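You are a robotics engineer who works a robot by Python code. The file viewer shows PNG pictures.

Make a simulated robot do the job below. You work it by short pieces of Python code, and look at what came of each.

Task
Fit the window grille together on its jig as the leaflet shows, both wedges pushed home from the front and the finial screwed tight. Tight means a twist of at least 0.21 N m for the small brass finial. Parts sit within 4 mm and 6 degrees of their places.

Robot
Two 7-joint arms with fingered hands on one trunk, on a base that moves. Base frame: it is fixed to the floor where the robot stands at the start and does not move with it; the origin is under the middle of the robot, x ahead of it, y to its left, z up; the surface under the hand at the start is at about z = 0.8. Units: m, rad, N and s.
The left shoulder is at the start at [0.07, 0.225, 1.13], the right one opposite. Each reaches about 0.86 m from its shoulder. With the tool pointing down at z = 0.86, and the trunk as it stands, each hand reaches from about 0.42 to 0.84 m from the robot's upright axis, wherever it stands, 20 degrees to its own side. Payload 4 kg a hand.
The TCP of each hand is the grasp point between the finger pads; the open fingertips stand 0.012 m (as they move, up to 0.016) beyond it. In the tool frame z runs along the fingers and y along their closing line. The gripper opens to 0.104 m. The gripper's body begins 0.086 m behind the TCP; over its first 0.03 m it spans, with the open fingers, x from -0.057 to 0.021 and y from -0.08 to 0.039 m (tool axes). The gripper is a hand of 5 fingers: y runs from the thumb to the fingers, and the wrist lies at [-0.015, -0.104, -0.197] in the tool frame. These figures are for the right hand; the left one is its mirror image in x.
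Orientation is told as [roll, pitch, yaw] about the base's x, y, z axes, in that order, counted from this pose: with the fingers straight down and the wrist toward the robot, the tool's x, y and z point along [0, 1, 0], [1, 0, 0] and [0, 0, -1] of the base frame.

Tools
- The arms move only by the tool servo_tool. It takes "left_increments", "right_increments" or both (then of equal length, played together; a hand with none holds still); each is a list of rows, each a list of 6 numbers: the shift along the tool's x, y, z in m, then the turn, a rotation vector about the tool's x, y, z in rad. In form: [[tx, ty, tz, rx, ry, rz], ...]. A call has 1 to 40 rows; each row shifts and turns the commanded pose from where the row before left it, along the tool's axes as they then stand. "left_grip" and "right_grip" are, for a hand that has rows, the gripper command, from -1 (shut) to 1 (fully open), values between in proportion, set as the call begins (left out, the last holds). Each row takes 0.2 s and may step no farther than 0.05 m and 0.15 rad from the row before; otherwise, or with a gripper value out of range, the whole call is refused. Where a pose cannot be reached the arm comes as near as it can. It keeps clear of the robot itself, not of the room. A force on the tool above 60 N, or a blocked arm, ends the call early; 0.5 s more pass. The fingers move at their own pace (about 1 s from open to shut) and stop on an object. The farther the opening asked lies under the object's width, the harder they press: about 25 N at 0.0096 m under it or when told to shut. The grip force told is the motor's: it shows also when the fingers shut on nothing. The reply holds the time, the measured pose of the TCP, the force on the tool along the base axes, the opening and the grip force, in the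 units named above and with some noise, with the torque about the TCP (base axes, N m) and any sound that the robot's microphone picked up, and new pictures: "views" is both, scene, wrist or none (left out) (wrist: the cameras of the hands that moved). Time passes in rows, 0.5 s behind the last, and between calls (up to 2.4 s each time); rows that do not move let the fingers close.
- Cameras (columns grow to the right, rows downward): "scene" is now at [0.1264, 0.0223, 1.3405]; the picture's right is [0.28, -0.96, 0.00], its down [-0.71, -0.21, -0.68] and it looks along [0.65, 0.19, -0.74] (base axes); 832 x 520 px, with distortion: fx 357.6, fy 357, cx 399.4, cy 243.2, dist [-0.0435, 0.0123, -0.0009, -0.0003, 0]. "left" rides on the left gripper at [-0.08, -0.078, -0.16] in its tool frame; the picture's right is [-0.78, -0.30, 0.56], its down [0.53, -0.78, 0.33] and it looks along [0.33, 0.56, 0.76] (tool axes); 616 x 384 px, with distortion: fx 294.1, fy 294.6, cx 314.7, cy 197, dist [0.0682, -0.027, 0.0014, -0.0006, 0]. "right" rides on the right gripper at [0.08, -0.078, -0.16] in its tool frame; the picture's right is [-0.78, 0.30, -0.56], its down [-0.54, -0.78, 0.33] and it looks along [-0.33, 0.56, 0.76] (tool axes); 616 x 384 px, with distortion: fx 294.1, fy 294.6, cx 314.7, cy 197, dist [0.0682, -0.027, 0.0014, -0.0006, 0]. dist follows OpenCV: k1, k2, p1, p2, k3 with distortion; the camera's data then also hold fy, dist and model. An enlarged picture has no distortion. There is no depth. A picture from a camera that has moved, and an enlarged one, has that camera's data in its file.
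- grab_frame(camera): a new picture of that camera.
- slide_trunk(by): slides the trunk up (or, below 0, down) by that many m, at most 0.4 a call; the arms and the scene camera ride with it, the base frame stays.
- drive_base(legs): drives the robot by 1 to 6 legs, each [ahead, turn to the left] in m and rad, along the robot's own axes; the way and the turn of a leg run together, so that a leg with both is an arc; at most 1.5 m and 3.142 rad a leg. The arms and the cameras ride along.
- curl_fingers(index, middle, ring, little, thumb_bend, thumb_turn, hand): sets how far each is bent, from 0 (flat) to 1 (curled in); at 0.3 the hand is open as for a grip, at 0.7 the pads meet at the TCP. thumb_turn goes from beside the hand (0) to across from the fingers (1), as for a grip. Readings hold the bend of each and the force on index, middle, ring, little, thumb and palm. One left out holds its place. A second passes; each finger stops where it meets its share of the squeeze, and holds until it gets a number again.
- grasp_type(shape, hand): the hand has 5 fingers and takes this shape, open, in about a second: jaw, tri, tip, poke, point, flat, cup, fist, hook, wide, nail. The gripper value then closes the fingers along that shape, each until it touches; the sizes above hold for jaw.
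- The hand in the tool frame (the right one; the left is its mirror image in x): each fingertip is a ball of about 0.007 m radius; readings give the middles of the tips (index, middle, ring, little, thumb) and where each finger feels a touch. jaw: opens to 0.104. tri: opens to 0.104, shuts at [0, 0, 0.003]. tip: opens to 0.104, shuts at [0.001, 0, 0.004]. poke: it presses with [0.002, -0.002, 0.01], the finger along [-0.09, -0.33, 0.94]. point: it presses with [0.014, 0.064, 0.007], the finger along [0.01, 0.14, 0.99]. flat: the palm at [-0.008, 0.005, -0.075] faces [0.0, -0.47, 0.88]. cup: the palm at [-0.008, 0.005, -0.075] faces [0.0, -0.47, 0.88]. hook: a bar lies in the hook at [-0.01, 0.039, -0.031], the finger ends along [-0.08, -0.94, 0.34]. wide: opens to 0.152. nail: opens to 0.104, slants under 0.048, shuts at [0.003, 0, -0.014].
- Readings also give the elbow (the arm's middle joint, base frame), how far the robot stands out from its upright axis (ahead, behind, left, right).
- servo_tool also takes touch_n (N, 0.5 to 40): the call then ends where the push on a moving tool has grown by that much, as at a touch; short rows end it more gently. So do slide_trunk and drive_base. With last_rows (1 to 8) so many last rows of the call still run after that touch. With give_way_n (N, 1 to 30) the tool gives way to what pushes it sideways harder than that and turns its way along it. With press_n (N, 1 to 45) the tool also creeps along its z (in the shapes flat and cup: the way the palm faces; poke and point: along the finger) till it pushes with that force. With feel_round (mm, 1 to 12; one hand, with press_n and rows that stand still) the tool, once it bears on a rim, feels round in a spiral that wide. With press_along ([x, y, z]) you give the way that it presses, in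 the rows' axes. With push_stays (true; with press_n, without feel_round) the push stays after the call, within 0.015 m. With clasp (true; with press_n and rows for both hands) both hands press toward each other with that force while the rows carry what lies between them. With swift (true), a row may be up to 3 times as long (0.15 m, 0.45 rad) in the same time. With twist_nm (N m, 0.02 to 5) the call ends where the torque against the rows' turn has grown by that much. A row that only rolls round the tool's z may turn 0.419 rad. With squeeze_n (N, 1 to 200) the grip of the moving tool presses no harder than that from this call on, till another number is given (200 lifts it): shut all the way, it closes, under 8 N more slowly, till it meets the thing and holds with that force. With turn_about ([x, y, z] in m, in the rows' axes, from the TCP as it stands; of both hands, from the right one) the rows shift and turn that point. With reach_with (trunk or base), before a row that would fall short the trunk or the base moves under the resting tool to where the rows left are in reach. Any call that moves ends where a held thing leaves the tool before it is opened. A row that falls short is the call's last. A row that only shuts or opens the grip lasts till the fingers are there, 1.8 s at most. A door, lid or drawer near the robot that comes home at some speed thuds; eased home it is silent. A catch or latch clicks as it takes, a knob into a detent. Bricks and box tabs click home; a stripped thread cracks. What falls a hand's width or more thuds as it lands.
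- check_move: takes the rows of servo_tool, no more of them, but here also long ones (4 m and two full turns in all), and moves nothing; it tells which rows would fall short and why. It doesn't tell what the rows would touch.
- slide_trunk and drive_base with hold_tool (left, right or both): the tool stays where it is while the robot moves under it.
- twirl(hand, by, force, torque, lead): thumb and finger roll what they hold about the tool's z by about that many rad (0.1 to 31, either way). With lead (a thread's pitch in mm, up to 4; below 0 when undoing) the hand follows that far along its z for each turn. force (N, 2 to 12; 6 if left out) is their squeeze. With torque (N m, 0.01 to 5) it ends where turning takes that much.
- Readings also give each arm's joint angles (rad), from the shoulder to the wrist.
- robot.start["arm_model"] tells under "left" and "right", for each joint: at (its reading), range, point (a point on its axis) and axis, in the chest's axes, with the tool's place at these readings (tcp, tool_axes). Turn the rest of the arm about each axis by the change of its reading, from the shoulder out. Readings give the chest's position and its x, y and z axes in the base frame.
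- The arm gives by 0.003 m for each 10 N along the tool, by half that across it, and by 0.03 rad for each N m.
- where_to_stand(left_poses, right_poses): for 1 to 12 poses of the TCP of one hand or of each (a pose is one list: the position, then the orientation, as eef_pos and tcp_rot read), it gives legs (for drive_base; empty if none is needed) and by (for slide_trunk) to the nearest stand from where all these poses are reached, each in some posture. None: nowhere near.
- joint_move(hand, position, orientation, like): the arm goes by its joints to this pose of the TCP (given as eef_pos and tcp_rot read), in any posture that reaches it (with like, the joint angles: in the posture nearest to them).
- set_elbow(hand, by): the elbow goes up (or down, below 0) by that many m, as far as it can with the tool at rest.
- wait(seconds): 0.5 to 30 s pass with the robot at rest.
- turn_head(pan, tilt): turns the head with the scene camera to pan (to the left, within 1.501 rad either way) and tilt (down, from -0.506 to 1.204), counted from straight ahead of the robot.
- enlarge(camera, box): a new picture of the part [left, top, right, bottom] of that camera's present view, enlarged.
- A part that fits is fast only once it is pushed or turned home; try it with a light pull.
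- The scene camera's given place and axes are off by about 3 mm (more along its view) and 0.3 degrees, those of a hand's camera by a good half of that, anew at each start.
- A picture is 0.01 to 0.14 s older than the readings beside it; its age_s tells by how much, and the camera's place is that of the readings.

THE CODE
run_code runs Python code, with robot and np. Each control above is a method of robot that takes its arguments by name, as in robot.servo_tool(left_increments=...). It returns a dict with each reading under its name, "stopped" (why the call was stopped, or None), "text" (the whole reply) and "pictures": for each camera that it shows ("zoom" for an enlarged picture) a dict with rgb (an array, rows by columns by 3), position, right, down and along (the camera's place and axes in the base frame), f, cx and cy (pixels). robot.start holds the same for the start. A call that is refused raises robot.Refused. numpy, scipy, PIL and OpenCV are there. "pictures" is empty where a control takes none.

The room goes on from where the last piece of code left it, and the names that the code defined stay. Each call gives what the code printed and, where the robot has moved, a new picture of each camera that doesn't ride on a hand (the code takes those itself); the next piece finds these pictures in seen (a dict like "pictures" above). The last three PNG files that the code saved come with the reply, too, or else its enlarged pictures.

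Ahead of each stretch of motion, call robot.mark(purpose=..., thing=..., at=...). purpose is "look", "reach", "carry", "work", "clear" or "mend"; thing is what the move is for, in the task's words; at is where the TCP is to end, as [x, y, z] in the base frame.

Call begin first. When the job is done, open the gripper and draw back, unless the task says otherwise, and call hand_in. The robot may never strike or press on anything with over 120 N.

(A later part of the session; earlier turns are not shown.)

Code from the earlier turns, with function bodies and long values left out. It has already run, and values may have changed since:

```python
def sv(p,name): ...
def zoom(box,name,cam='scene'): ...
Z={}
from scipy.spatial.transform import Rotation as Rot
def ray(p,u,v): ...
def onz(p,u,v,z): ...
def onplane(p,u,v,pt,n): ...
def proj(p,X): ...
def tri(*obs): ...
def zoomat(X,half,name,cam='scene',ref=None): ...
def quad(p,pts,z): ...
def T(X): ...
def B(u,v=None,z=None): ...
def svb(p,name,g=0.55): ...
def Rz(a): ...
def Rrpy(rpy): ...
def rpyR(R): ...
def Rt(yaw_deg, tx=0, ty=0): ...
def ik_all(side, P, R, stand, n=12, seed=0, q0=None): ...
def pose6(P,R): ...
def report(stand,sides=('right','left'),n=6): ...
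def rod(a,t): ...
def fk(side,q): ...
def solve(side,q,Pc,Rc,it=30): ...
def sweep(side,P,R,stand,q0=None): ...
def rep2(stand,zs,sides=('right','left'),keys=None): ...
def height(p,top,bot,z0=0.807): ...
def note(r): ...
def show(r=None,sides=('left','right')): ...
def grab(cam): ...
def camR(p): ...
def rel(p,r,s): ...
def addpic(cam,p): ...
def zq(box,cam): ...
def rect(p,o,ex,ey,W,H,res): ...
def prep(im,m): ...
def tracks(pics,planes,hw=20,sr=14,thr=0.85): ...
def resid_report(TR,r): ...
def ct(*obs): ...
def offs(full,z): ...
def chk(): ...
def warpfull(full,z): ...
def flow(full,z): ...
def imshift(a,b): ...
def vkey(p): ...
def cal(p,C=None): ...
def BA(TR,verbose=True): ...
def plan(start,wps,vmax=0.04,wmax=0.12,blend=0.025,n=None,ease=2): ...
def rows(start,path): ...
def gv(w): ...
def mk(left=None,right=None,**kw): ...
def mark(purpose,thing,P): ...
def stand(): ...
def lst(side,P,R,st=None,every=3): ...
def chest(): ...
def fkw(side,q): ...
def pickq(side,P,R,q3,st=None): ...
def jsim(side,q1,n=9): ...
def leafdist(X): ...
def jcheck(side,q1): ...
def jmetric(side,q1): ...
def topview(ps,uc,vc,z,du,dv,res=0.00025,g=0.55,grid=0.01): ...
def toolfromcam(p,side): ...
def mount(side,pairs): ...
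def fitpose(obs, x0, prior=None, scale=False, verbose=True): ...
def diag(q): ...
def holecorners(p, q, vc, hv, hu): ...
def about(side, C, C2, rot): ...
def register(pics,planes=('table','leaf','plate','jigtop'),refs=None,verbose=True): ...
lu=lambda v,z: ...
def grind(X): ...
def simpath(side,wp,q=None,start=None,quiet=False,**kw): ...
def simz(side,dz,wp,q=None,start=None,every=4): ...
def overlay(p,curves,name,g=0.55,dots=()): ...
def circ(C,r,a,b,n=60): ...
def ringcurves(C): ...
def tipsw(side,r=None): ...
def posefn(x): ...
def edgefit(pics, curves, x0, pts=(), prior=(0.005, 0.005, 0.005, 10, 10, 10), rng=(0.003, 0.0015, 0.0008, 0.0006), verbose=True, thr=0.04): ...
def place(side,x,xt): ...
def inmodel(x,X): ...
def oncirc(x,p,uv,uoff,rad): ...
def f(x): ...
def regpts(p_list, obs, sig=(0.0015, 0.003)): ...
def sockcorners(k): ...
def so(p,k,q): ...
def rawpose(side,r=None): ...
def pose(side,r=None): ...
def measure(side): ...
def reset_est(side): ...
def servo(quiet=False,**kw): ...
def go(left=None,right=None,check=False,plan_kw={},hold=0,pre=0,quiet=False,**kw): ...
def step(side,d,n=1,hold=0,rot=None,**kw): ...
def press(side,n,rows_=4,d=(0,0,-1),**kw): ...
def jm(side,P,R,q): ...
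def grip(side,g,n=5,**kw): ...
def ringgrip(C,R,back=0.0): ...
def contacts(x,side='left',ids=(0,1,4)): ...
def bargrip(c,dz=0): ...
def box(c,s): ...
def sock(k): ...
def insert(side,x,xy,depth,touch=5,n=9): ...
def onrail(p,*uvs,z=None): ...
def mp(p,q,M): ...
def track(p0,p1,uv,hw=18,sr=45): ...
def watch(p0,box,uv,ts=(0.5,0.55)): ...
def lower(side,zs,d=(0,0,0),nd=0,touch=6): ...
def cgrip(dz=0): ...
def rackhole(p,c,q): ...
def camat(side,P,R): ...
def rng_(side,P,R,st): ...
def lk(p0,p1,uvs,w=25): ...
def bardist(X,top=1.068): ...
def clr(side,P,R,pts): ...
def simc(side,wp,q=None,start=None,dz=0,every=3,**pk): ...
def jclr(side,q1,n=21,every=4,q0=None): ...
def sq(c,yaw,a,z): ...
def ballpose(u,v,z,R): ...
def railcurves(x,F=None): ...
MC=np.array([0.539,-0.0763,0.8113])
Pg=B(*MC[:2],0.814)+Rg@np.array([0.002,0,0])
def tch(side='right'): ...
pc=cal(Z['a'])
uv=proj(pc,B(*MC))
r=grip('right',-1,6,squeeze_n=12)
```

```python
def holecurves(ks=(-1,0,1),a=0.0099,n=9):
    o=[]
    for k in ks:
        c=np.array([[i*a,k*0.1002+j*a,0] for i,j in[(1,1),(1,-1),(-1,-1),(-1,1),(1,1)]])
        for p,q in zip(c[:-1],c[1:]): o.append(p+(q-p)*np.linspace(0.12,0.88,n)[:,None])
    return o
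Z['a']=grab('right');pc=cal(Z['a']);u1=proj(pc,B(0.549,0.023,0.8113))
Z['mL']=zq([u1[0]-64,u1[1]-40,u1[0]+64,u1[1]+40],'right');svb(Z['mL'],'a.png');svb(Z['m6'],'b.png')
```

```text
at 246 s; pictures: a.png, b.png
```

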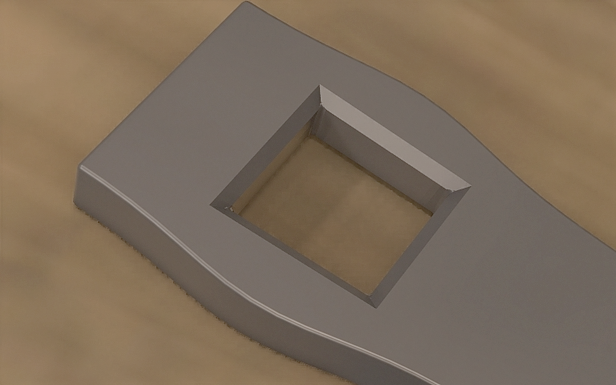

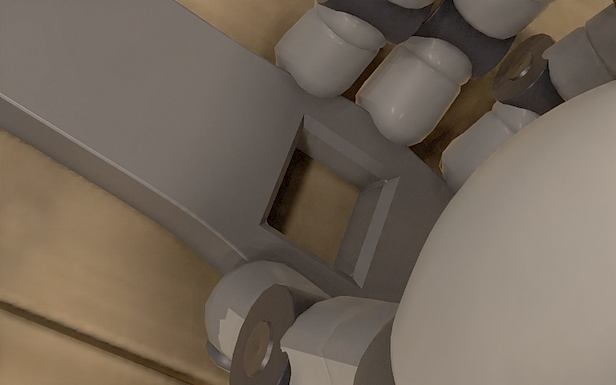

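```python
a=0.0099
obs=[(Z['mL'],320,85,(a,0.1002+a,0)),(Z['mL'],471,186,(a,0.1002-a,0)),(Z['mL'],376,308,(-a,0.1002-a,0)),(Z['mL'],210,206,(-a,0.1002+a,0)),
     (Z['m6'],304,114,(a,a,0)),(Z['m6'],400,177,(a,-a,0)),(Z['m6'],358,289,(-a,-a,0)),(Z['m6'],260,224,(-a,a,0))]
xm,F=fitpose(obs,[0.5395,-0.077,0.8110,0,0,-6],prior=[0.005,0.005,0.0007,0.2,0.5,5])
print('end corners',T(onz(cal(Z['mL']),247,1,xm[2]))-xm[:3],T(onz(cal(Z['mL']),80,165,xm[2]))-xm[:3])
KC=np.array([0.616,0.040,0.8378])
def xof(Rm,m,X): return np.r_[np.array(X)-Rm@np.array(m),np.degrees(Rot.from_matrix(Rm).as_rotvec())]
def RM(psi,a): return Rot.from_euler('ZX',[psi,a],degrees=True).as_matrix()
def rampplan(xm,psi=-22,s=0.078,th=0.010,L=0.121):
    al=np.degrees(np.arcsin(0.0366/(s+L)));xt=xof(RM(psi,al),(0,s,-th),KC)
    e=np.array((0,-L,-th));E0=T(posefn(xm)(e));E1=T(posefn(xt)(e));print('slope',al,'target',xt.round(4),'end',E0,E1)
    x1=xof(RM(xm[5],al*0.7),e,E0+[0,0,0.003]);x2=xof(RM(xm[5]*0.7+psi*0.3,al+2),e,E0*0.7+E1*0.3+[0,0,0.004]);x3=xof(RM(psi,al+2),e,E1+[0,0,0.004])
    return x1,x2,x3,xt
xs=rampplan(xm)
wp=[place('right',xm,x) for x in xs]
simc('right',wp,every=3,vmax=0.012,wmax=0.05,blend=0.006)
```

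```text
pose [ 0.5403 -0.0803  0.8112  0.0053 -0.2607 -6.3599] sd [0.0002 0.0001 0.0003 0.188  0.5061 0.1355]
 res mm [0.05 0.06 0.01 0.12 0.05 0.22 0.36 0.23]
end corners [0.0272 0.1196 0.    ] [-0.0002  0.1227  0.    ]
slope 10.598149129771485 target [  0.5866  -0.0328   0.8333  10.4675  -2.0347 -21.9369] end [ 0.527  -0.2005  0.8012] [ 0.5427 -0.1414  0.8012]
   [ 0.54  -0.075  0.815] cam 0.040 wrist 0.109 fore 0.108 wall 0.044 m 0.61 j2 elb [ 0.2  -0.25  1.12]
   [ 0.542 -0.075  0.833] cam 0.059 wrist 0.131 fore 0.130 wall 0.024 m 0.67 j2 elb [ 0.19 -0.27  1.12]
   [ 0.561 -0.056  0.844] cam 0.060 wrist 0.117 fore 0.116 wall 0.047 m 0.60 j2 elb [ 0.19 -0.25  1.12]
   [ 0.584 -0.032  0.843] cam 0.065 wrist 0.080 fore 0.079 wall 0.094 m 0.47 j2 elb [ 0.21 -0.2   1.12]
   [ 0.587 -0.027  0.836] cam 0.069 wrist 0.071 fore 0.070 wall 0.106 m 0.44 j2 elb [ 0.22 -0.19  1.12]
 min cam,wrist,fore,wall,margin [0.04  0.071 0.07  0.024 0.444] n 12 q [ 0.11  0.04 -0.28  1.24 -0.45 -0.85  1.21]
at 246 s; pictures: none, as the robot has not moved
```

```python
mark('mend','middle rail',wp[-1][0])
r=go(right=wp[:1],plan_kw=dict(vmax=0.006,wmax=0.04,ease=3));tch()
Z['a']=grab('right')
t=r.get('right_touch')
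ok=t is not None and t[4] is not None and t[4][2]-r['right_fingertips'][4][2]<0.0035 and r['right_width']>0.024 and r['right_wrist_force'][2]<-2
print('ok',ok)
if ok:
    r=go(right=wp[1:3],plan_kw=dict(vmax=0.014,wmax=0.05,ease=3,blend=0.006));tch()
    Z['b']=grab('right');Z['c']=zq([370,240,490,330],'scene');svb(Z['b'],'b.png');svb(Z['c'],'c.png')
svb(Z['a'],'a.png')
```

```text
t 247.7 stopped stopped in row 6 (right hand): the held thing left the tool; the commanded pose is now the measured one chest [0.029, 0.0089, 1.4444]
  right T [ 0.5407 -0.0749  0.8255] yaw,ru,rv [-4.45  4.41  0.06] F [-0.4 -0.4  0.4] M [-0.01  0.    0.  ] w 0.0136 gf 11.6 elb [ 0.189 -0.264  1.122]
    q [-0.021, 0.246, -0.38, 1.408, -0.257, -0.803, 0.972] ff [0.0, 0.1, 0.1, 0.2, 0.0, 0.1]
  > right joints allow a turn about the tool's z of: [1.047, -0.873]
  > stopped in row 6 (right hand): the held thing left the tool; the commanded pose is now the measured one
    est right [ 0.5408 -0.0754  0.8257]
   tips [[0.0066, 0.0087, 0.0021], [-0.0109, 0.0118, 0.0025], [-0.0282, 0.0147, -0.0009], [0.0005, -0.0035, -0.0005]] 
   touch None
ok False
at 248 s; pictures: scene, a.png
```

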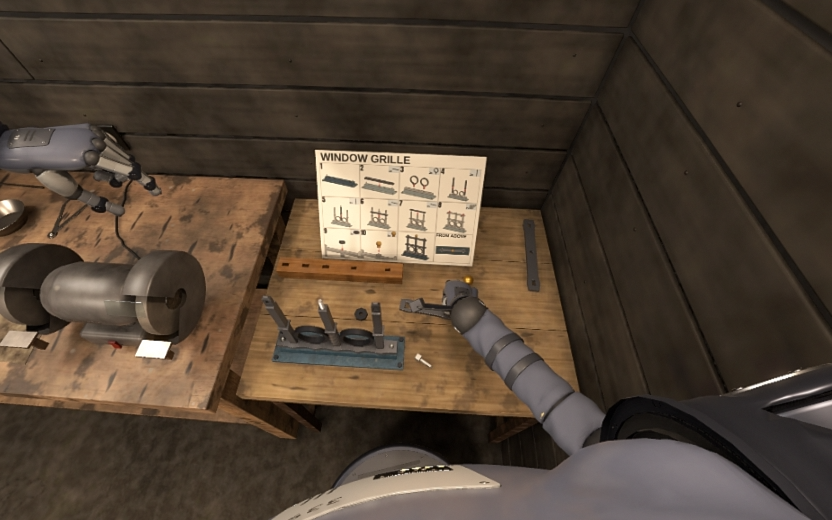

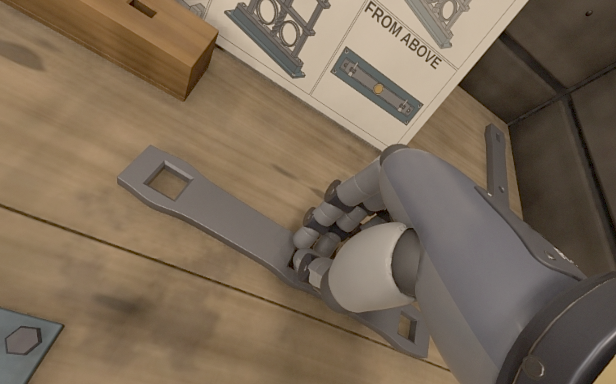

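```python
Z['a']=grab('right');pc=cal(Z['a']);F=posefn(xm);u1=proj(pc,F([0,0.1002,0]));u2=proj(pc,F([0,-0.1002,0]))
Z['mL']=zq([u1[0]-64,u1[1]-40,u1[0]+64,u1[1]+40],'right');Z['mR']=zq([u2[0]-56,u2[1]-35,u2[0]+56,u2[1]+35],'right')
overlay(Z['mL'],railcurves(xm),'a.png');overlay(Z['mR'],railcurves(xm),'b.png')
# thickness of the top rail from the earlier close picture
svb(Z['top1s'],'c.png')
```

```text
at 248 s; pictures: a.png, b.png, c.png
```

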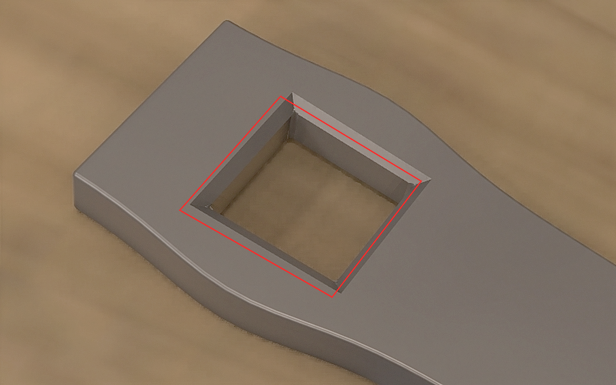

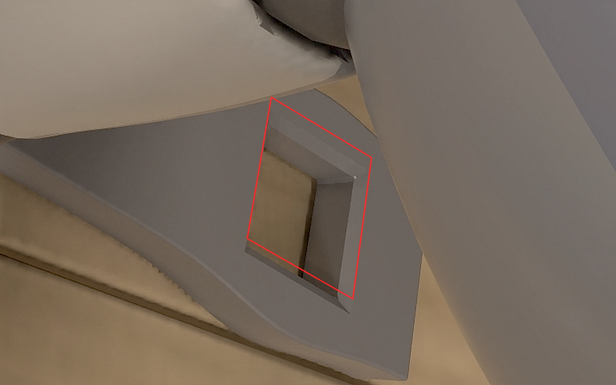

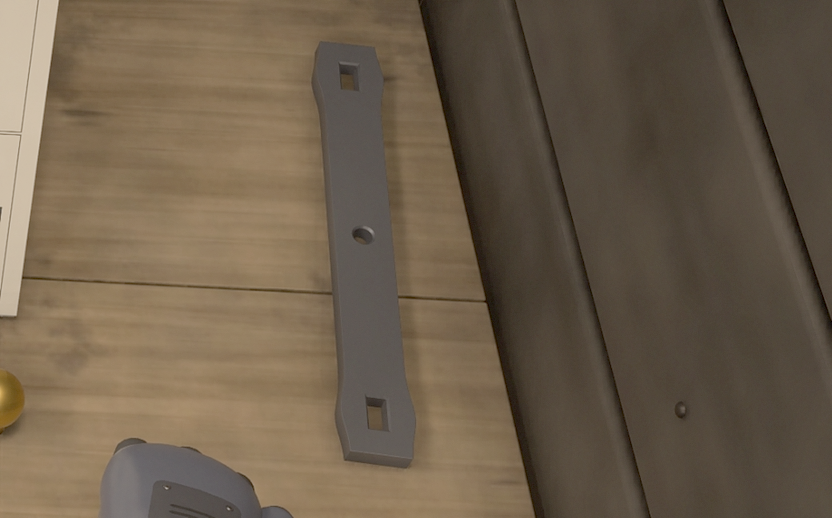

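```python
obs=[(Z['mL'],293,93,(a,0.1002+a,0)),(Z['mL'],432,180,(a,0.1002-a,0)),(Z['mL'],340,293,(-a,0.1002-a,0)),(Z['mL'],190,205,(-a,0.1002+a,0)),
     (Z['mR'],245,250,(-a,-0.1002+a,0)),(Z['mR'],351,315,(-a,-0.1002-a,0))]
xm,F=fitpose(obs,[0.54,-0.081,0.8110,0,0,-7],prior=[0.005,0.005,0.0007,0.2,0.5,5])
Rg=Rt(xm[5],-2.0,0);cg=F([0,0.036,0]);Pg=B(cg[0],cg[1],0.8125)
simc('right',[(Pg+[0,0,0.018],Rg),(Pg,Rg)],every=1,vmax=0.02)
# real clearance of a 24 mm housing cube to the bar
def camcube(P,R,h=0.012):
    c=camat('right',P,R);o=np.array(c['position'])-h*np.array(c['along'])
    return np.array([T(o+h*(i*np.array(c['right'])+j*np.array(c['down'])+k*np.array(c['along']))) for i in(-1,1) for j in(-1,1) for k in(-1,1)])
cc=camcube(Pg,Rg);print(cc.round(3));print('gap',np.hypot(np.maximum(np.abs(cc[:,0]-0.4282)-0.008,0),np.maximum(np.abs(cc[:,1]-0.0773)-0.008,0)).min())
```

```text
pose [ 0.54   -0.0809  0.8108  0.0298 -0.0847 -7.2183] sd [0.0002 0.0001 0.0003 0.1794 0.4688 0.0981]
 res mm [0.08 0.2  0.07 0.12 0.2  0.14]
   [ 0.542 -0.07   0.827] cam 0.043 wrist 0.113 fore 0.112 wall 0.039 m 0.63 j2 elb [ 0.19 -0.26  1.12]
   [ 0.543 -0.059  0.828] cam 0.029 wrist 0.095 fore 0.094 wall 0.054 m 0.58 j2 elb [ 0.19 -0.24  1.12]
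   [ 0.544 -0.047  0.827] cam 0.015 wrist 0.073 fore 0.072 wall 0.072 m 0.53 j2 elb [ 0.19 -0.22  1.12]
   [ 0.545 -0.045  0.818] cam 0.014 wrist 0.071 fore 0.070 wall 0.076 m 0.52 j2 elb [ 0.2  -0.22  1.12]
   [ 0.545 -0.045  0.813] cam 0.014 wrist 0.071 fore 0.069 wall 0.078 m 0.52 j2 elb [ 0.2  -0.22  1.12]
 min cam,wrist,fore,wall,margin [0.014 0.071 0.069 0.039 0.517] n 5 q [ 0.04  0.12 -0.4   1.28 -0.49 -0.84  1.08]
[[0.467 0.069 0.985]
 [0.48  0.06  0.967]
 [0.447 0.059 0.976]
 [0.46  0.049 0.959]
 [0.471 0.05  0.999]
 [0.484 0.04  0.981]
 [0.451 0.039 0.99 ]
 [0.464 0.03  0.972]]
gap 0.014950588826547963
at 248 s; pictures: none, as the robot has not moved
```

```python
mark('mend','middle rail',Pg)
P,R=pose('right')
r=go(right=[(P+B(0,0.005,0.006),R),(Pg+[0,0,0.02],Rg)],plan_kw=dict(vmax=0.014,wmax=0.06,blend=0.004,ease=2),right_grip=gv(0.04))
r=note(robot.grasp_type(shape='tri',hand='right'));show(r,['right'])
r=go(right=[(Pg+[0,0,0.002],Rg)],plan_kw=dict(vmax=0.006,ease=2),pre=2,right_grip=gv(0.036),squeeze_n=11);tch()
r=press('right',4,4);tch();print(T(tipsw('right'))[[0,1,4]])
Z['a']=grab('right');pc=cal(Z['a']);uv=proj(pc,B(*cg))
Z['m3']=zq([uv[0]-80,uv[1]-50,uv[0]+80,uv[1]+50],'right');overlay(Z['m3'],railcurves(xm),'a.png',dots=[(X,0.007) for X in tipsw('right')])
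```

```text
t 249.7 stopped None chest [0.0291, 0.0084, 1.4446]
  right T [ 0.5429 -0.0459  0.8321] yaw,ru,rv [-7.27 -0.23 -1.89] F [ 0.1 -0.3  0. ] M [-0.02 -0.03 -0.02] w 0.0395 gf 0.1 elb [ 0.205 -0.239  1.12 ]
    q [0.044, 0.185, -0.478, 1.37, -0.429, -0.935, 1.114] ff [0.0, 0.0, 0.0, 0.0, 0.0, 0.1]
  > right joints allow a turn about the tool's z of: [0.873, -1.222]
    est right [ 0.5434 -0.0455  0.8326]
t 250.6 stopped None chest [0.0291, 0.0085, 1.4446]
  right T [ 0.5433 -0.0457  0.8318] yaw,ru,rv [-7.26 -0.11 -1.83] F [-0.4 -0.1  0.2] M [-0.01  0.04  0.03] w 0.0978 gf 0.1 elb [ 0.205 -0.239  1.12 ]
    q [0.044, 0.185, -0.478, 1.368, -0.428, -0.934, 1.114] ff [0.1, 0.0, 0.1, 0.1, 0.0, 0.0]
t 253.9 stopped None chest [0.0291, 0.0084, 1.4445]
  right T [ 0.5438 -0.0449  0.8148] yaw,ru,rv [-7.2  -0.11 -1.72] F [ 0.3 -0.7 -0.4] M [ 0.01  0.02 -0.02] w 0.0333 gf 0.0 elb [ 0.218 -0.24   1.124]
    q [0.087, 0.215, -0.559, 1.285, -0.426, -0.901, 1.213] ff [0.1, 0.0, 0.0, 0.1, 0.0, 0.0]
  > right joints allow a turn about the tool's z of: [1.047, -1.047]
    est right [ 0.5442 -0.0451  0.8143]
   tips [[0.0095, 0.0252, 0.0035], [-0.0091, 0.0246, 0.004], [-0.0252, -0.0068, -0.0549], [-0.0002, -0.026, 0.0031]] 
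   touch None
t 255.2 stopped None chest [0.0287, 0.0083, 1.4445]
  right T [ 0.5428 -0.0439  0.8131] yaw,ru,rv [-7.08  0.06 -1.72] F [-0.8 -0.4  1.9] M [0.05 0.06 0.02] w 0.0366 gf 0.0 elb [ 0.219 -0.242  1.125]
    q [0.091, 0.211, -0.557, 1.276, -0.424, -0.895, 1.213] ff [0.0, 0.1, 0.0, 0.0, 2.6, 0.0]
  > right joints allow a turn about the tool's z of: [0.873, -1.047]
    est right [ 0.5441 -0.0443  0.8131]
   tips [[0.0095, 0.0252, 0.0035], [-0.0091, 0.0246, 0.004], [-0.0252, -0.0068, -0.0549], [0.0004, -0.0257, 0.002]] 
   touch [None, None, None, None, [0.0034, -0.0291, 0.0121]]
[[ 0.5691 -0.0375  0.8104]
 [ 0.5662 -0.0559  0.8098]
 [ 0.5174 -0.0403  0.8103]]
at 255 s; pictures: scene, a.png
```

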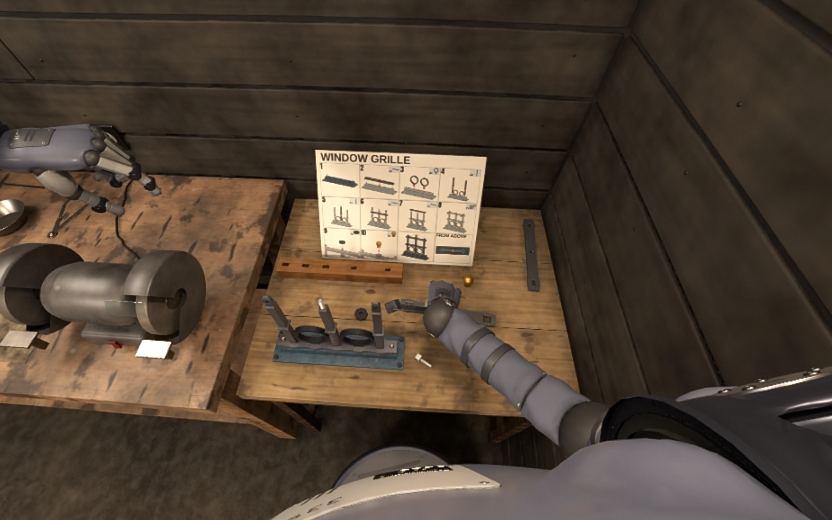

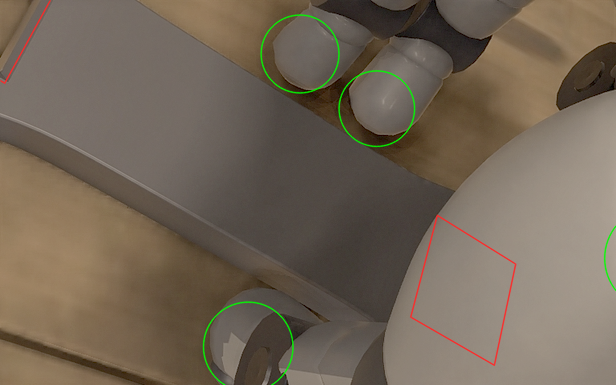

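```python
r=grip('right',-1,4,squeeze_n=11,press_n=5);tch();print(T(tipsw('right'))[[0,1,4]])
Z['m4']=zq([uv[0]-80,uv[1]-50,uv[0]+80,uv[1]+50],'right');svb(Z['m4'],'a.png')
r=press('right',16,5);tch();print(T(tipsw('right'))[[0,1,4]])
Z['m5']=zq([uv[0]-80,uv[1]-50,uv[0]+80,uv[1]+50],'right');svb(Z['m5'],'b.png')
```

```text
t 257.1 stopped None chest [0.0283, 0.0082, 1.4446]
  right T [ 0.5428 -0.0436  0.8135] yaw,ru,rv [-7.2   0.06 -1.78] F [-0.4  0.7  4. ] M [-0.03  0.09 -0.02] w 0.0215 gf 10.8 elb [ 0.219 -0.242  1.125]
    q [0.091, 0.211, -0.557, 1.276, -0.424, -0.897, 1.213] ff [6.2, 5.3, 0.0, 0.0, 14.6, 0.0]
  > right joints allow a turn about the tool's z of: [0.873, -1.047]
    est right [ 0.5441 -0.0442  0.8135]
   tips [[0.0088, 0.0162, 0.0036], [-0.0084, 0.0167, 0.0041], [-0.0251, -0.0075, -0.0631], [-0.0005, -0.0217, 0.0029]] 
   touch [[0.0096, 0.0118, 0.0045], [-0.0087, 0.0103, 0.0041], None, None, [0.0014, -0.0189, 0.0058]]
[[ 0.5601 -0.0369  0.8104]
 [ 0.5584 -0.0541  0.8099]
 [ 0.5213 -0.0414  0.8099]]
t 258.4 stopped None chest [0.0269, 0.0076, 1.4436]
  right T [ 0.5446 -0.0436  0.8122] yaw,ru,rv [-7.19  0.34 -1.6 ] F [-2.8 -2.7 15.7] M [ 0.08  0.37 -0.02] w 0.022 gf 11.0 elb [ 0.221 -0.24   1.123]
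    q [0.094, 0.209, -0.555, 1.269, -0.419, -0.892, 1.21] ff [6.2, 5.2, 0.0, 0.1, 25.6, 0.1]
  > right joints allow a turn about the tool's z of: [0.873, -1.047]
    est right [ 0.5441 -0.0436  0.8126]
   tips [[0.0088, 0.0162, 0.0036], [-0.0084, 0.0167, 0.0041], [-0.0253, -0.0035, -0.0656], [-0.0006, -0.022, 0.0025]] 
   touch [[0.0085, 0.0112, 0.0043], [-0.0086, 0.0114, 0.0042], None, None, [0.001, -0.0219, 0.0078]]
[[ 0.5618 -0.0369  0.8091]
 [ 0.5602 -0.054   0.8085]
 [ 0.5227 -0.0414  0.8091]]
at 258 s; pictures: scene, a.png, b.png
```

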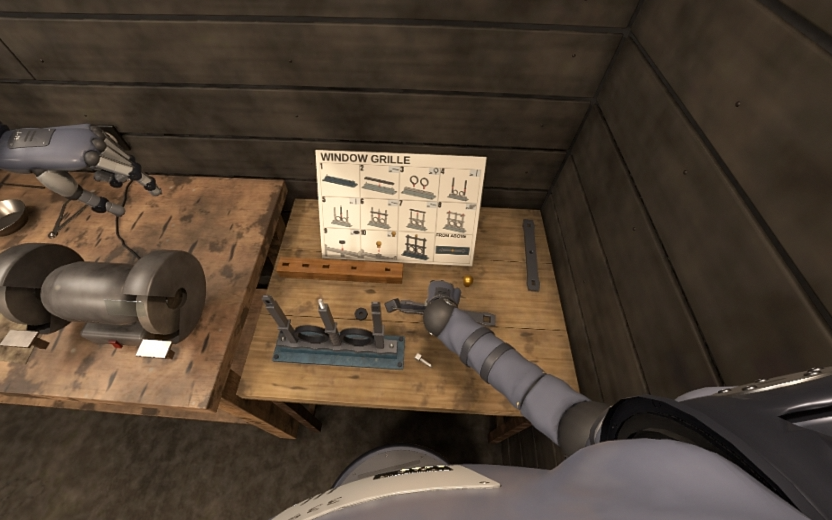

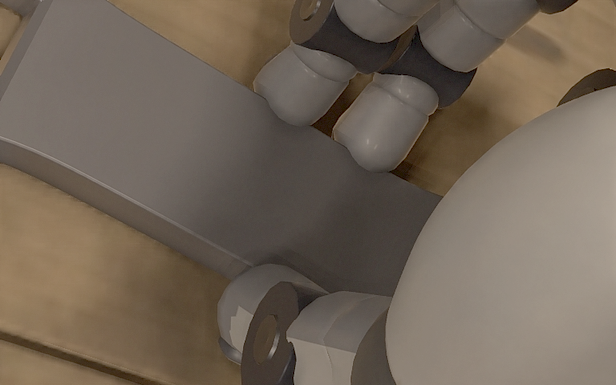

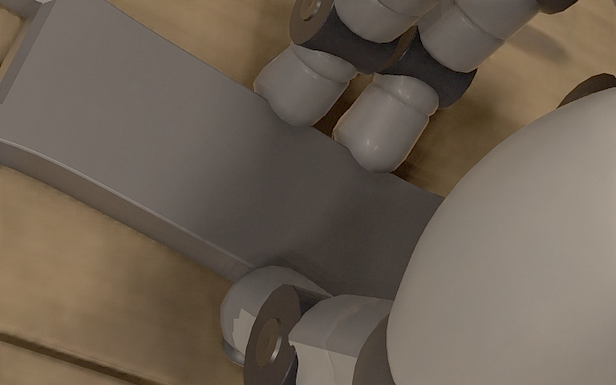

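```python
r=servo(right_increments=[[0,0,0,float(np.radians(1.1)),0,0]]*3+[[0.]*6]*2,turn_about=[0,-0.016,0.003],press_n=16);tch();print(T(tipsw('right'))[[0,1,4]])
Z['m5']=zq([uv[0]-80,uv[1]-50,uv[0]+80,uv[1]+50],'right');svb(Z['m5'],'b.png')
Z['a']=grab('right');pc=cal(Z['a']);F=posefn(xm);u1=proj(pc,F([0,0.1002,0]))
Z['mL']=zq([u1[0]-72,u1[1]-45,u1[0]+72,u1[1]+45],'right');overlay(Z['mL'],railcurves(xm),'a.png')
Z['sR']=zq([455,300,505,332],'scene');overlay(Z['sR'],railcurves(xm),'c.png')
```

```text
t 259.6 stopped None chest [0.0256, 0.008, 1.4442]
  right T [ 0.5457 -0.0436  0.8113] yaw,ru,rv [-7.32  0.46  0.69] F [-1.6 -2.2 15.5] M [-0.01 -0.02 -0.04] w 0.0227 gf 10.8 elb [ 0.229 -0.236  1.125]
    q [0.115, 0.213, -0.55, 1.257, -0.349, -0.902, 1.164] ff [11.9, 5.3, 0.0, 0.0, 18.3, 0.0]
  > right joints allow a turn about the tool's z of: [1.047, -1.047]
    est right [ 0.5457 -0.044   0.8115]
   tips [[0.0097, 0.0153, 0.0026], [-0.0088, 0.0148, 0.0028], [-0.0253, -0.0035, -0.0656], [-0.0005, -0.023, 0.0026]] 
   touch [[0.0066, 0.013, 0.0073], [-0.0086, 0.0097, 0.0038], None, None, [-0.0003, -0.0199, 0.0047]]
[[ 0.5621 -0.0359  0.8086]
 [ 0.5592 -0.0542  0.8083]
 [ 0.5228 -0.0411  0.809 ]]
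at 260 s; pictures: scene, b.png, a.png, c.png
```

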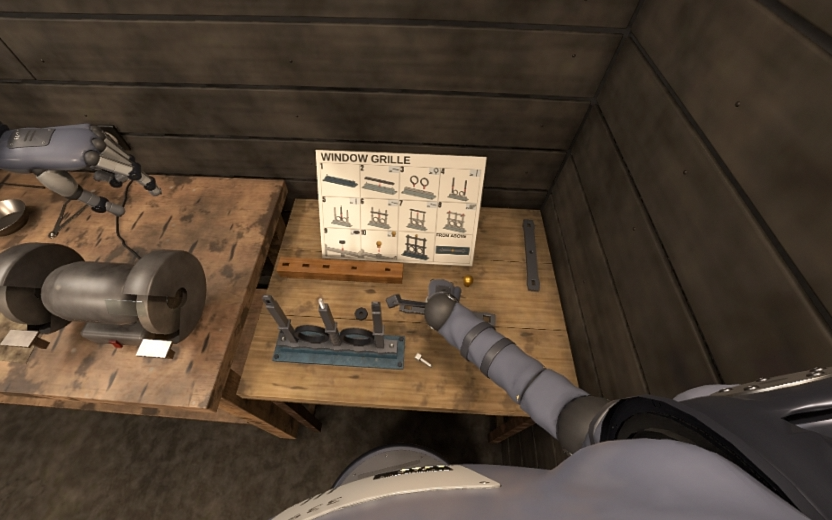

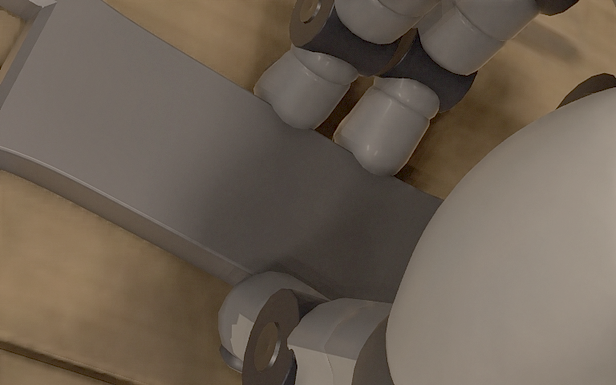

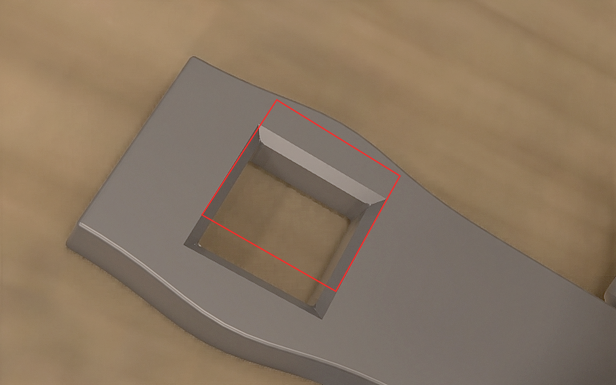

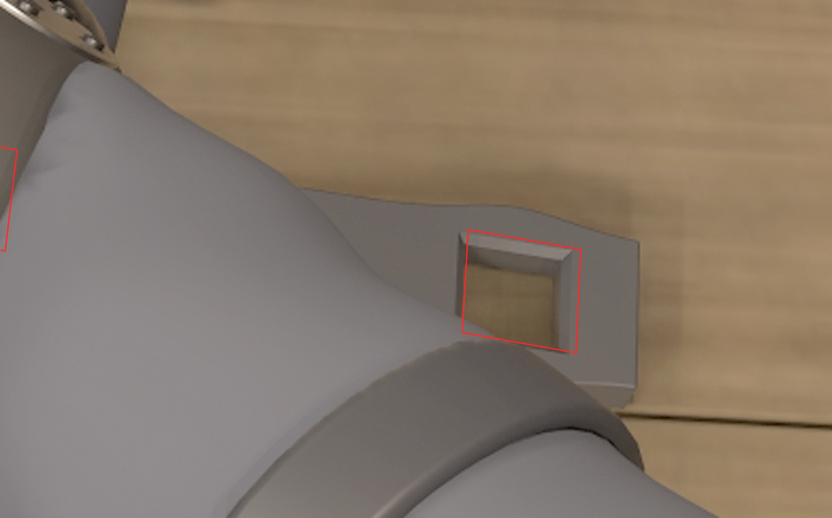

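```python
obs=[(Z['mL'],259,125,(a,0.1002+a,0)),(Z['mL'],386,200,(a,0.1002-a,0)),(Z['mL'],322,319,(-a,0.1002-a,0)),(Z['mL'],184,244,(-a,0.1002+a,0)),
     (Z['sR'],460,234,(a,-0.1002+a,0)),(Z['sR'],572,251,(a,-0.1002-a,0))]
xm,F=fitpose(obs,[0.5375,-0.081,0.8110,0,0,-6],prior=[0.005,0.005,0.0005,0.1,0.3,5])
P0,R0_=pose('right');e=np.array((0,-0.121,-0.010));E0=F(e);print(E0)
mark('mend','middle rail',B(0.598,0.0,0.842))
# unload and start the tilt in one flow
Pa,Ra=place('right',xm,xof(RM(xm[5],3.5),e,E0))
path=[(P0+[0,0,0.0055*f],R0_) for f in (0.3,0.65,1)]+[(p+[0,0,0.0055],r_) for p,r_ in plan((P0,R0_),[(Pa,Ra)],vmax=0.0025,wmax=0.02,ease=1)]
r=servo(right_increments=rows((P0,R0_),path)+[[0.]*6]*2);tch();print('wanted',T(Pa))
Z['m6']=zq([uv[0]-80,uv[1]-50,uv[0]+80,uv[1]+50],'right');svb(Z['m6'],'b.png')
Z['mL2']=zq([u1[0]-72,u1[1]-45,u1[0]+72,u1[1]+45],'right');svb(Z['mL2'],'a.png')
```

```text
pose [ 0.5373 -0.0805  0.8108  0.0687  0.0184 -6.1966] sd [0.0003 0.0002 0.0005 0.1317 0.2945 0.0889]
 res mm [0.15 0.26 0.12 0.08 1.01 1.14]
[ 0.5243 -0.2008  0.8006]
  !! off from command [-0.0007 -0.0019 -0.0089]
t 261.6 stopped None chest [0.0306, 0.0079, 1.4447]
  right T [ 0.5448 -0.0461  0.8169] yaw,ru,rv [-7.39  3.38  1.21] F [-0.2  0.9 -3.7] M [-0.03 -0.    0.  ] w 0.019 gf 11.3 elb [ 0.221 -0.254  1.123]
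    q [0.084, 0.241, -0.531, 1.316, -0.298, -0.88, 1.152] ff [5.8, 5.4, 0.0, 0.1, 11.6, 0.1]
  > right joints allow a turn about the tool's z of: [1.047, -1.047]
    est right [ 0.5449 -0.0468  0.8175]
   tips [[0.0094, 0.0145, 0.0037], [-0.0085, 0.0161, 0.0035], [-0.0253, -0.0035, -0.0656], [0.0005, -0.0213, 0.004]] 
   touch [[0.0094, 0.0104, 0.0045], [-0.0082, 0.0108, 0.0044], None, None, [0.0003, -0.0165, 0.0031]]
wanted [ 0.5456 -0.0449  0.8209]
at 262 s; pictures: scene, b.png, a.png
```

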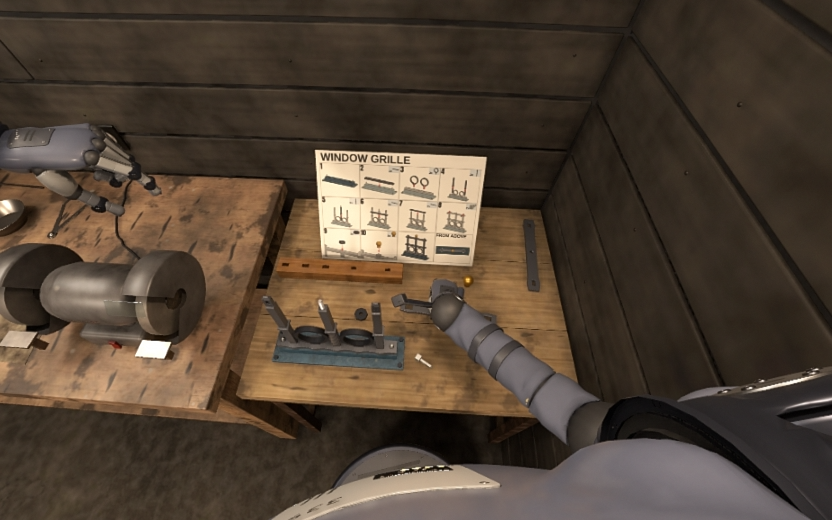

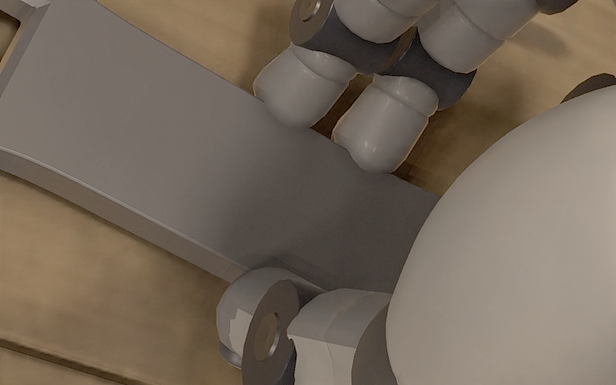

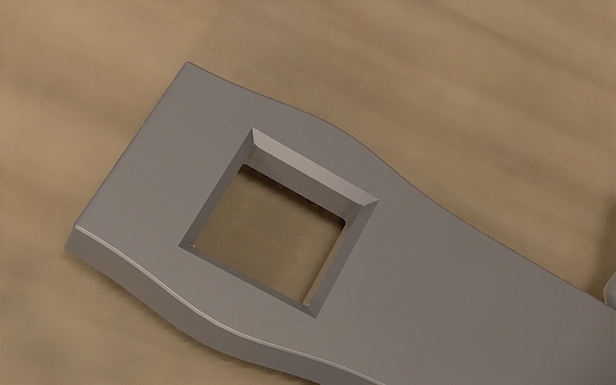

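```python
obs=[(Z['mL2'],253,128,(a,0.1002+a,0)),(Z['mL2'],378,203,(a,0.1002-a,0)),(Z['mL2'],315,318,(-a,0.1002-a,0)),(Z['mL2'],178,245,(-a,0.1002+a,0))]
x0=xof(RM(xm[5],1.7),e,E0)
xm2,F2=fitpose(obs,x0,prior=[0.001,0.001,0.0005,0.3,1,0.5]);print(F2(e))
xm2=xof(RM(xm2[5],1.7),e,E0)
psi=-np.degrees(np.arctan2(KC[0]-E0[0],KC[1]-E0[1]));al=np.degrees(np.arcsin(0.0372/0.203));print(psi,al)
xt=xof(RM(psi,al),(0,0.082,-0.010),KC);E1=T(posefn(xt)(e));print(E1)
xs=[xof(RM(xm[5]-2,7),e,E0),xof(RM(psi+2,al+2.0),e,E0),xof(RM(psi,al+2.2),e,E1)]
wp=[place('right',xm2,x) for x in xs]
simc('right',wp,every=4,vmax=0.010,wmax=0.035,blend=0.006)
mark('mend','middle rail',place('right',xm2,xt)[0])
r=go(right=wp,plan_kw=dict(vmax=0.010,wmax=0.035,ease=3,blend=0.006));tch()
Z['m7']=zq([uv[0]-80,uv[1]-50,uv[0]+80,uv[1]+50],'right');svb(Z['m7'],'b.png')
Z['mL3']=zq([u1[0]-96,u1[1]-60,u1[0]+96,u1[1]+60],'right');svb(Z['mL3'],'a.png')
Z['c']=zq([370,240,490,330],'scene');svb(Z['c'],'c.png')
```

```text
pose [ 0.5367 -0.0833  0.8142  1.7212  0.3243 -6.5374] sd [0.0007 0.0001 0.0005 0.2831 0.9383 0.3532]
 res mm [0.06 0.33 0.08 0.14]
[ 0.5229 -0.2032  0.8006]
-20.856239233824983 10.559192434184778
[ 0.545  -0.1465  0.8006]
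   [ 0.545 -0.047  0.819] cam 0.030 wrist 0.088 fore 0.087 wall 0.042 m 0.65 j2 elb [ 0.22 -0.25  1.12]
   [ 0.554 -0.052  0.835] cam 0.050 wrist 0.106 fore 0.105 wall 0.030 m 0.67 j2 elb [ 0.21 -0.26  1.13]
   [ 0.571 -0.058  0.844] cam 0.073 wrist 0.113 fore 0.111 wall 0.036 m 0.65 j2 elb [ 0.21 -0.26  1.12]
   [ 0.588 -0.034  0.847] cam 0.075 wrist 0.090 fore 0.089 wall 0.064 m 0.58 j2 elb [ 0.23 -0.23  1.12]
   [ 0.601 -0.008  0.847] cam 0.080 wrist 0.069 fore 0.068 wall 0.090 m 0.52 j2 elb [ 0.24 -0.21  1.12]
 min cam,wrist,fore,wall,margin [0.03  0.069 0.068 0.03  0.518] n 17 q [ 0.18  0.12 -0.42  1.23 -0.36 -0.87  1.35]
t 265.5 stopped None chest [0.0306, 0.0081, 1.4452]
  right T [ 0.6005 -0.0084  0.8458] yaw,ru,rv [-21.55  14.32   1.71] F [-0.6 -0.3 -4.3] M [-0.03 -0.04  0.01] w 0.0189 gf 10.7 elb [ 0.259 -0.225  1.133]
    q [0.222, 0.192, -0.546, 1.225, -0.281, -0.904, 1.44] ff [5.8, 5.4, 0.0, 0.0, 11.0, 0.0]
  > right joints allow a turn about the tool's z of: [1.571, -2.269]
    est right [ 0.6007 -0.0081  0.8468]
   tips [[0.0091, 0.0159, 0.0037], [-0.0085, 0.0161, 0.0035], [-0.0253, -0.0035, -0.0656], [-0.0018, -0.0223, 0.0035]] 
   touch [[0.0093, 0.0112, 0.0039], [-0.0093, 0.0114, 0.0041], None, None, [-0.0011, -0.0173, 0.0042]]
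at 266 s; pictures: scene, b.png, a.png, c.png
```

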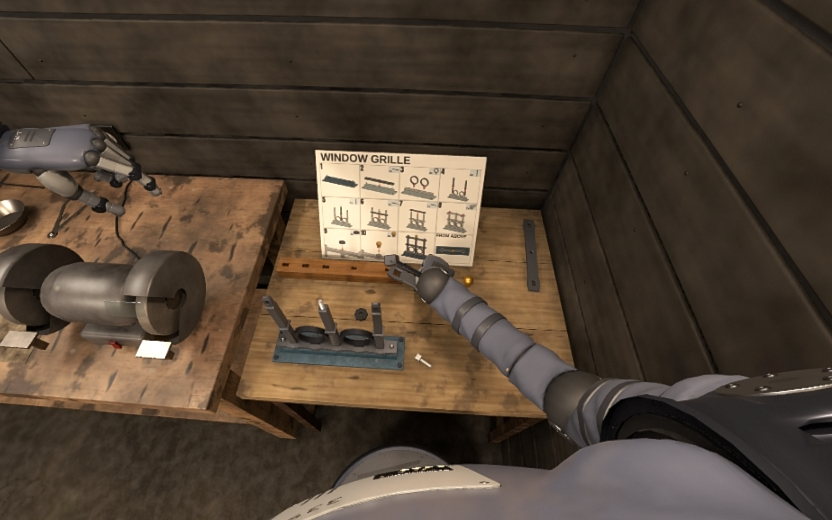

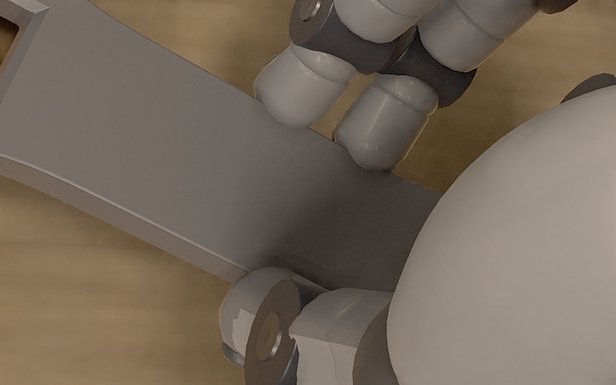

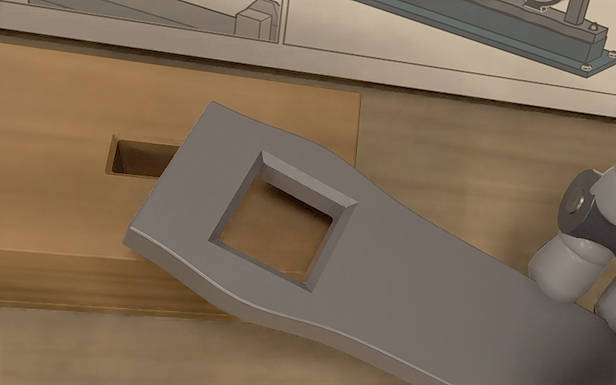

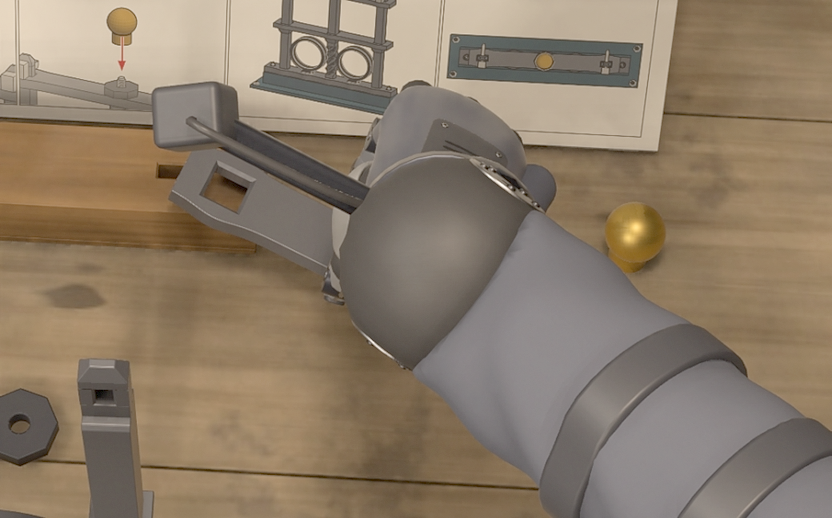

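```python
x3=xs[-1]
Pt,Rt_=place('right',x3,xof(RM(psi,al-0.3),e,E1))
r=go(right=[(Pt,Rt_)],plan_kw=dict(vmax=0.002,wmax=0.02,ease=1),hold=2);tch()
Z['mL4']=zq([u1[0]-96,u1[1]-60,u1[0]+96,u1[1]+60],'right');overlay(Z['mL4'],railcurves(xt),'a.png',dots=[(B(*KC),0.001)])
```

```text
t 267.0 stopped None chest [0.0304, 0.0079, 1.4452]
  right T [ 0.6018 -0.0067  0.8413] yaw,ru,rv [-21.53  11.91   1.41] F [-0.3 -0.  -3.3] M [-0.06  0.01 -0.01] w 0.0189 gf 11.1 elb [ 0.261 -0.211  1.131]
    q [0.244, 0.168, -0.557, 1.176, -0.312, -0.923, 1.438] ff [5.9, 5.4, 0.1, 0.0, 11.3, 0.0]
  > right joints allow a turn about the tool's z of: [1.396, -2.094]
    est right [ 0.6014 -0.0062  0.8406]
   tips [[0.0082, 0.0151, 0.0039], [-0.0085, 0.0161, 0.0035], [-0.0253, -0.0035, -0.0656], [-0.0018, -0.0223, 0.0035]] 
   touch [[0.0086, 0.0112, 0.0042], [-0.0086, 0.011, 0.0034], None, None, [-0.0012, -0.0172, 0.004]]
at 267 s; pictures: scene, a.png
```

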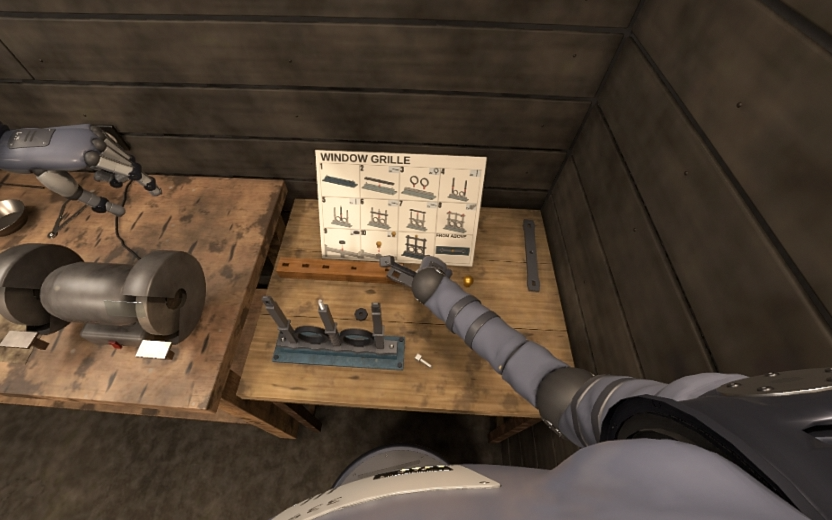

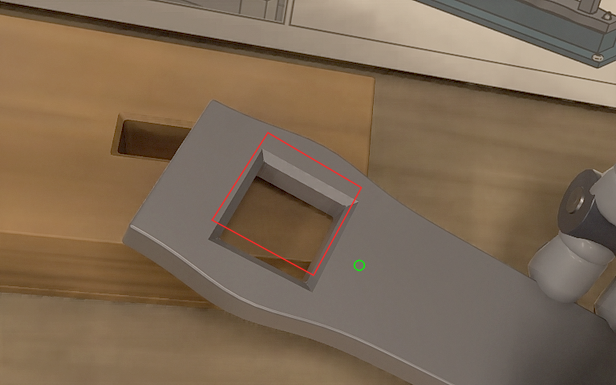

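```python
r=step('right',(0.0012,-0.0005,-0.0025),n=3,hold=2,rot=(-0.5,0.2,0));tch()
if r['right_wrist_force'][2]>-1.5:
    r=grip('right',gv(0.044),4);tch()
Z['a']=grab('right');svb(Z['a'],'b.png')
Z['mL4']=zq([u1[0]-96,u1[1]-60,u1[0]+96,u1[1]+60],'right');overlay(Z['mL4'],railcurves(xt),'a.png',dots=[(B(*KC),0.001)])
```

```text
t 268.1 stopped None chest [0.0288, 0.0083, 1.4447]
  right T [ 0.6029 -0.0062  0.8414] yaw,ru,rv [-21.54  11.8    1.76] F [-0.7  1.5  1.4] M [ 0.02 -0.05  0.08] w 0.0193 gf 11.5 elb [ 0.268 -0.21   1.13 ]
    q [0.251, 0.168, -0.555, 1.168, -0.3, -0.923, 1.429] ff [5.8, 5.7, 0.0, 0.0, 12.7, 0.0]
  > right joints allow a turn about the tool's z of: [1.396, -2.094]
    est right [ 0.6026 -0.0066  0.839 ]
   tips [[0.0088, 0.0166, 0.004], [-0.0088, 0.0169, 0.0047], [-0.0253, -0.0035, -0.0656], [-0.001, -0.0209, 0.0039]] 
   touch [[0.0085, 0.0118, 0.0046], [-0.0089, 0.0122, 0.0042], None, None, [-0.0005, -0.0158, 0.0033]]
t 271.3 stopped None chest [0.0293, 0.0082, 1.4447]
  right T [ 0.6029 -0.006   0.8417] yaw,ru,rv [-21.61  11.68   1.81] F [-0.5  0.3  0. ] M [ 0.    0.01 -0.02] w 0.0439 gf 0.0 elb [ 0.268 -0.21   1.13 ]
    q [0.251, 0.166, -0.553, 1.169, -0.3, -0.927, 1.428] ff [0.0, 0.0, 0.0, 0.0, 0.0, 0.1]
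  > right joints allow a turn about the tool's z of: [1.396, -2.094]
    est right [ 0.6026 -0.0066  0.839 ]
   tips [[0.0086, 0.0275, 0.0044], [-0.0093, 0.0286, 0.0037], [-0.0256, -0.0072, -0.0543], [0.0009, -0.0301, 0.0034]] 
   touch None
at 271 s; pictures: scene, b.png, a.png
```

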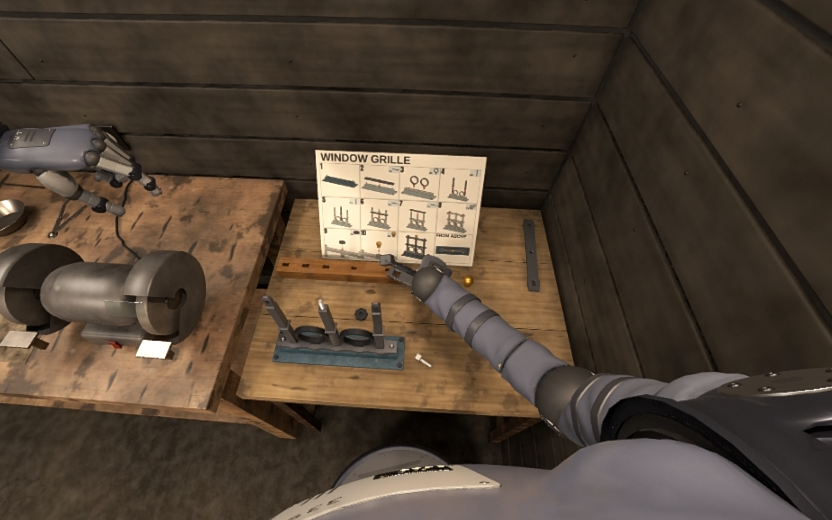

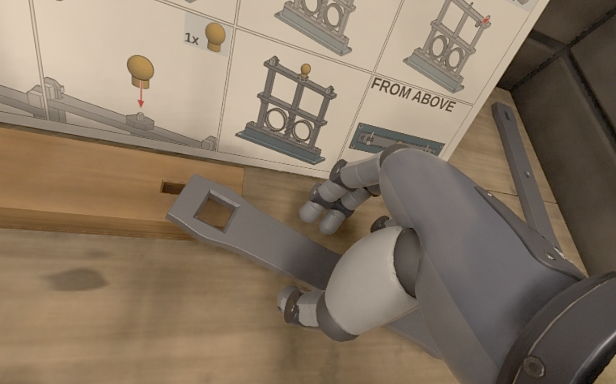

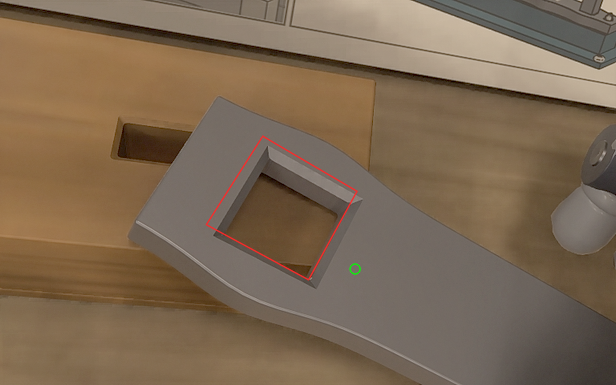

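```python
def sidecurves():
    o=[]
    for sx in(-1,1):
        for s0,s1 in[(0.03,0.07),(-0.07,-0.03)]:
            o.append(np.array([[sx*0.014,s,0] for s in np.linspace(s0,s1,12)]))
    return o
Z['mE']=zq([385,305,465,375],'right');overlay(Z['mE'],railcurves(xt)+[posefn(xt)(c) for c in sidecurves()]+[posefn(xt)([[-0.014,-0.121,0],[0.014,-0.121,0]])],'b.png')
obs=[(Z['mL4'],268,145,(a,0.1002+a,0)),(Z['mL4'],363,199,(a,0.1002-a,0)),(Z['mL4'],318,289,(-a,0.1002-a,0)),(Z['mL4'],214,235,(-a,0.1002+a,0)),(Z['mL4'],217,96,(0.0138,0.121,0)),(Z['mL4'],135,221,(-0.0138,0.121,0))]
xr,F=fitpose(obs,xt,prior=[0.004,0.004,0.0004,0.15,0.3,3])
overlay(Z['mL4'],railcurves(xr)+[F_ for F_ in [posefn(xr)(c) for c in sidecurves()]],'a.png')
```

```text
pose [  0.5866  -0.039    0.8328  10.4809  -1.8838 -19.7312] sd [0.0007 0.0003 0.0004 0.1544 0.292  0.3824]
 res mm [0.09 0.14 0.3  0.13 0.98 0.9 ]
at 271 s; pictures: b.png, a.png
```

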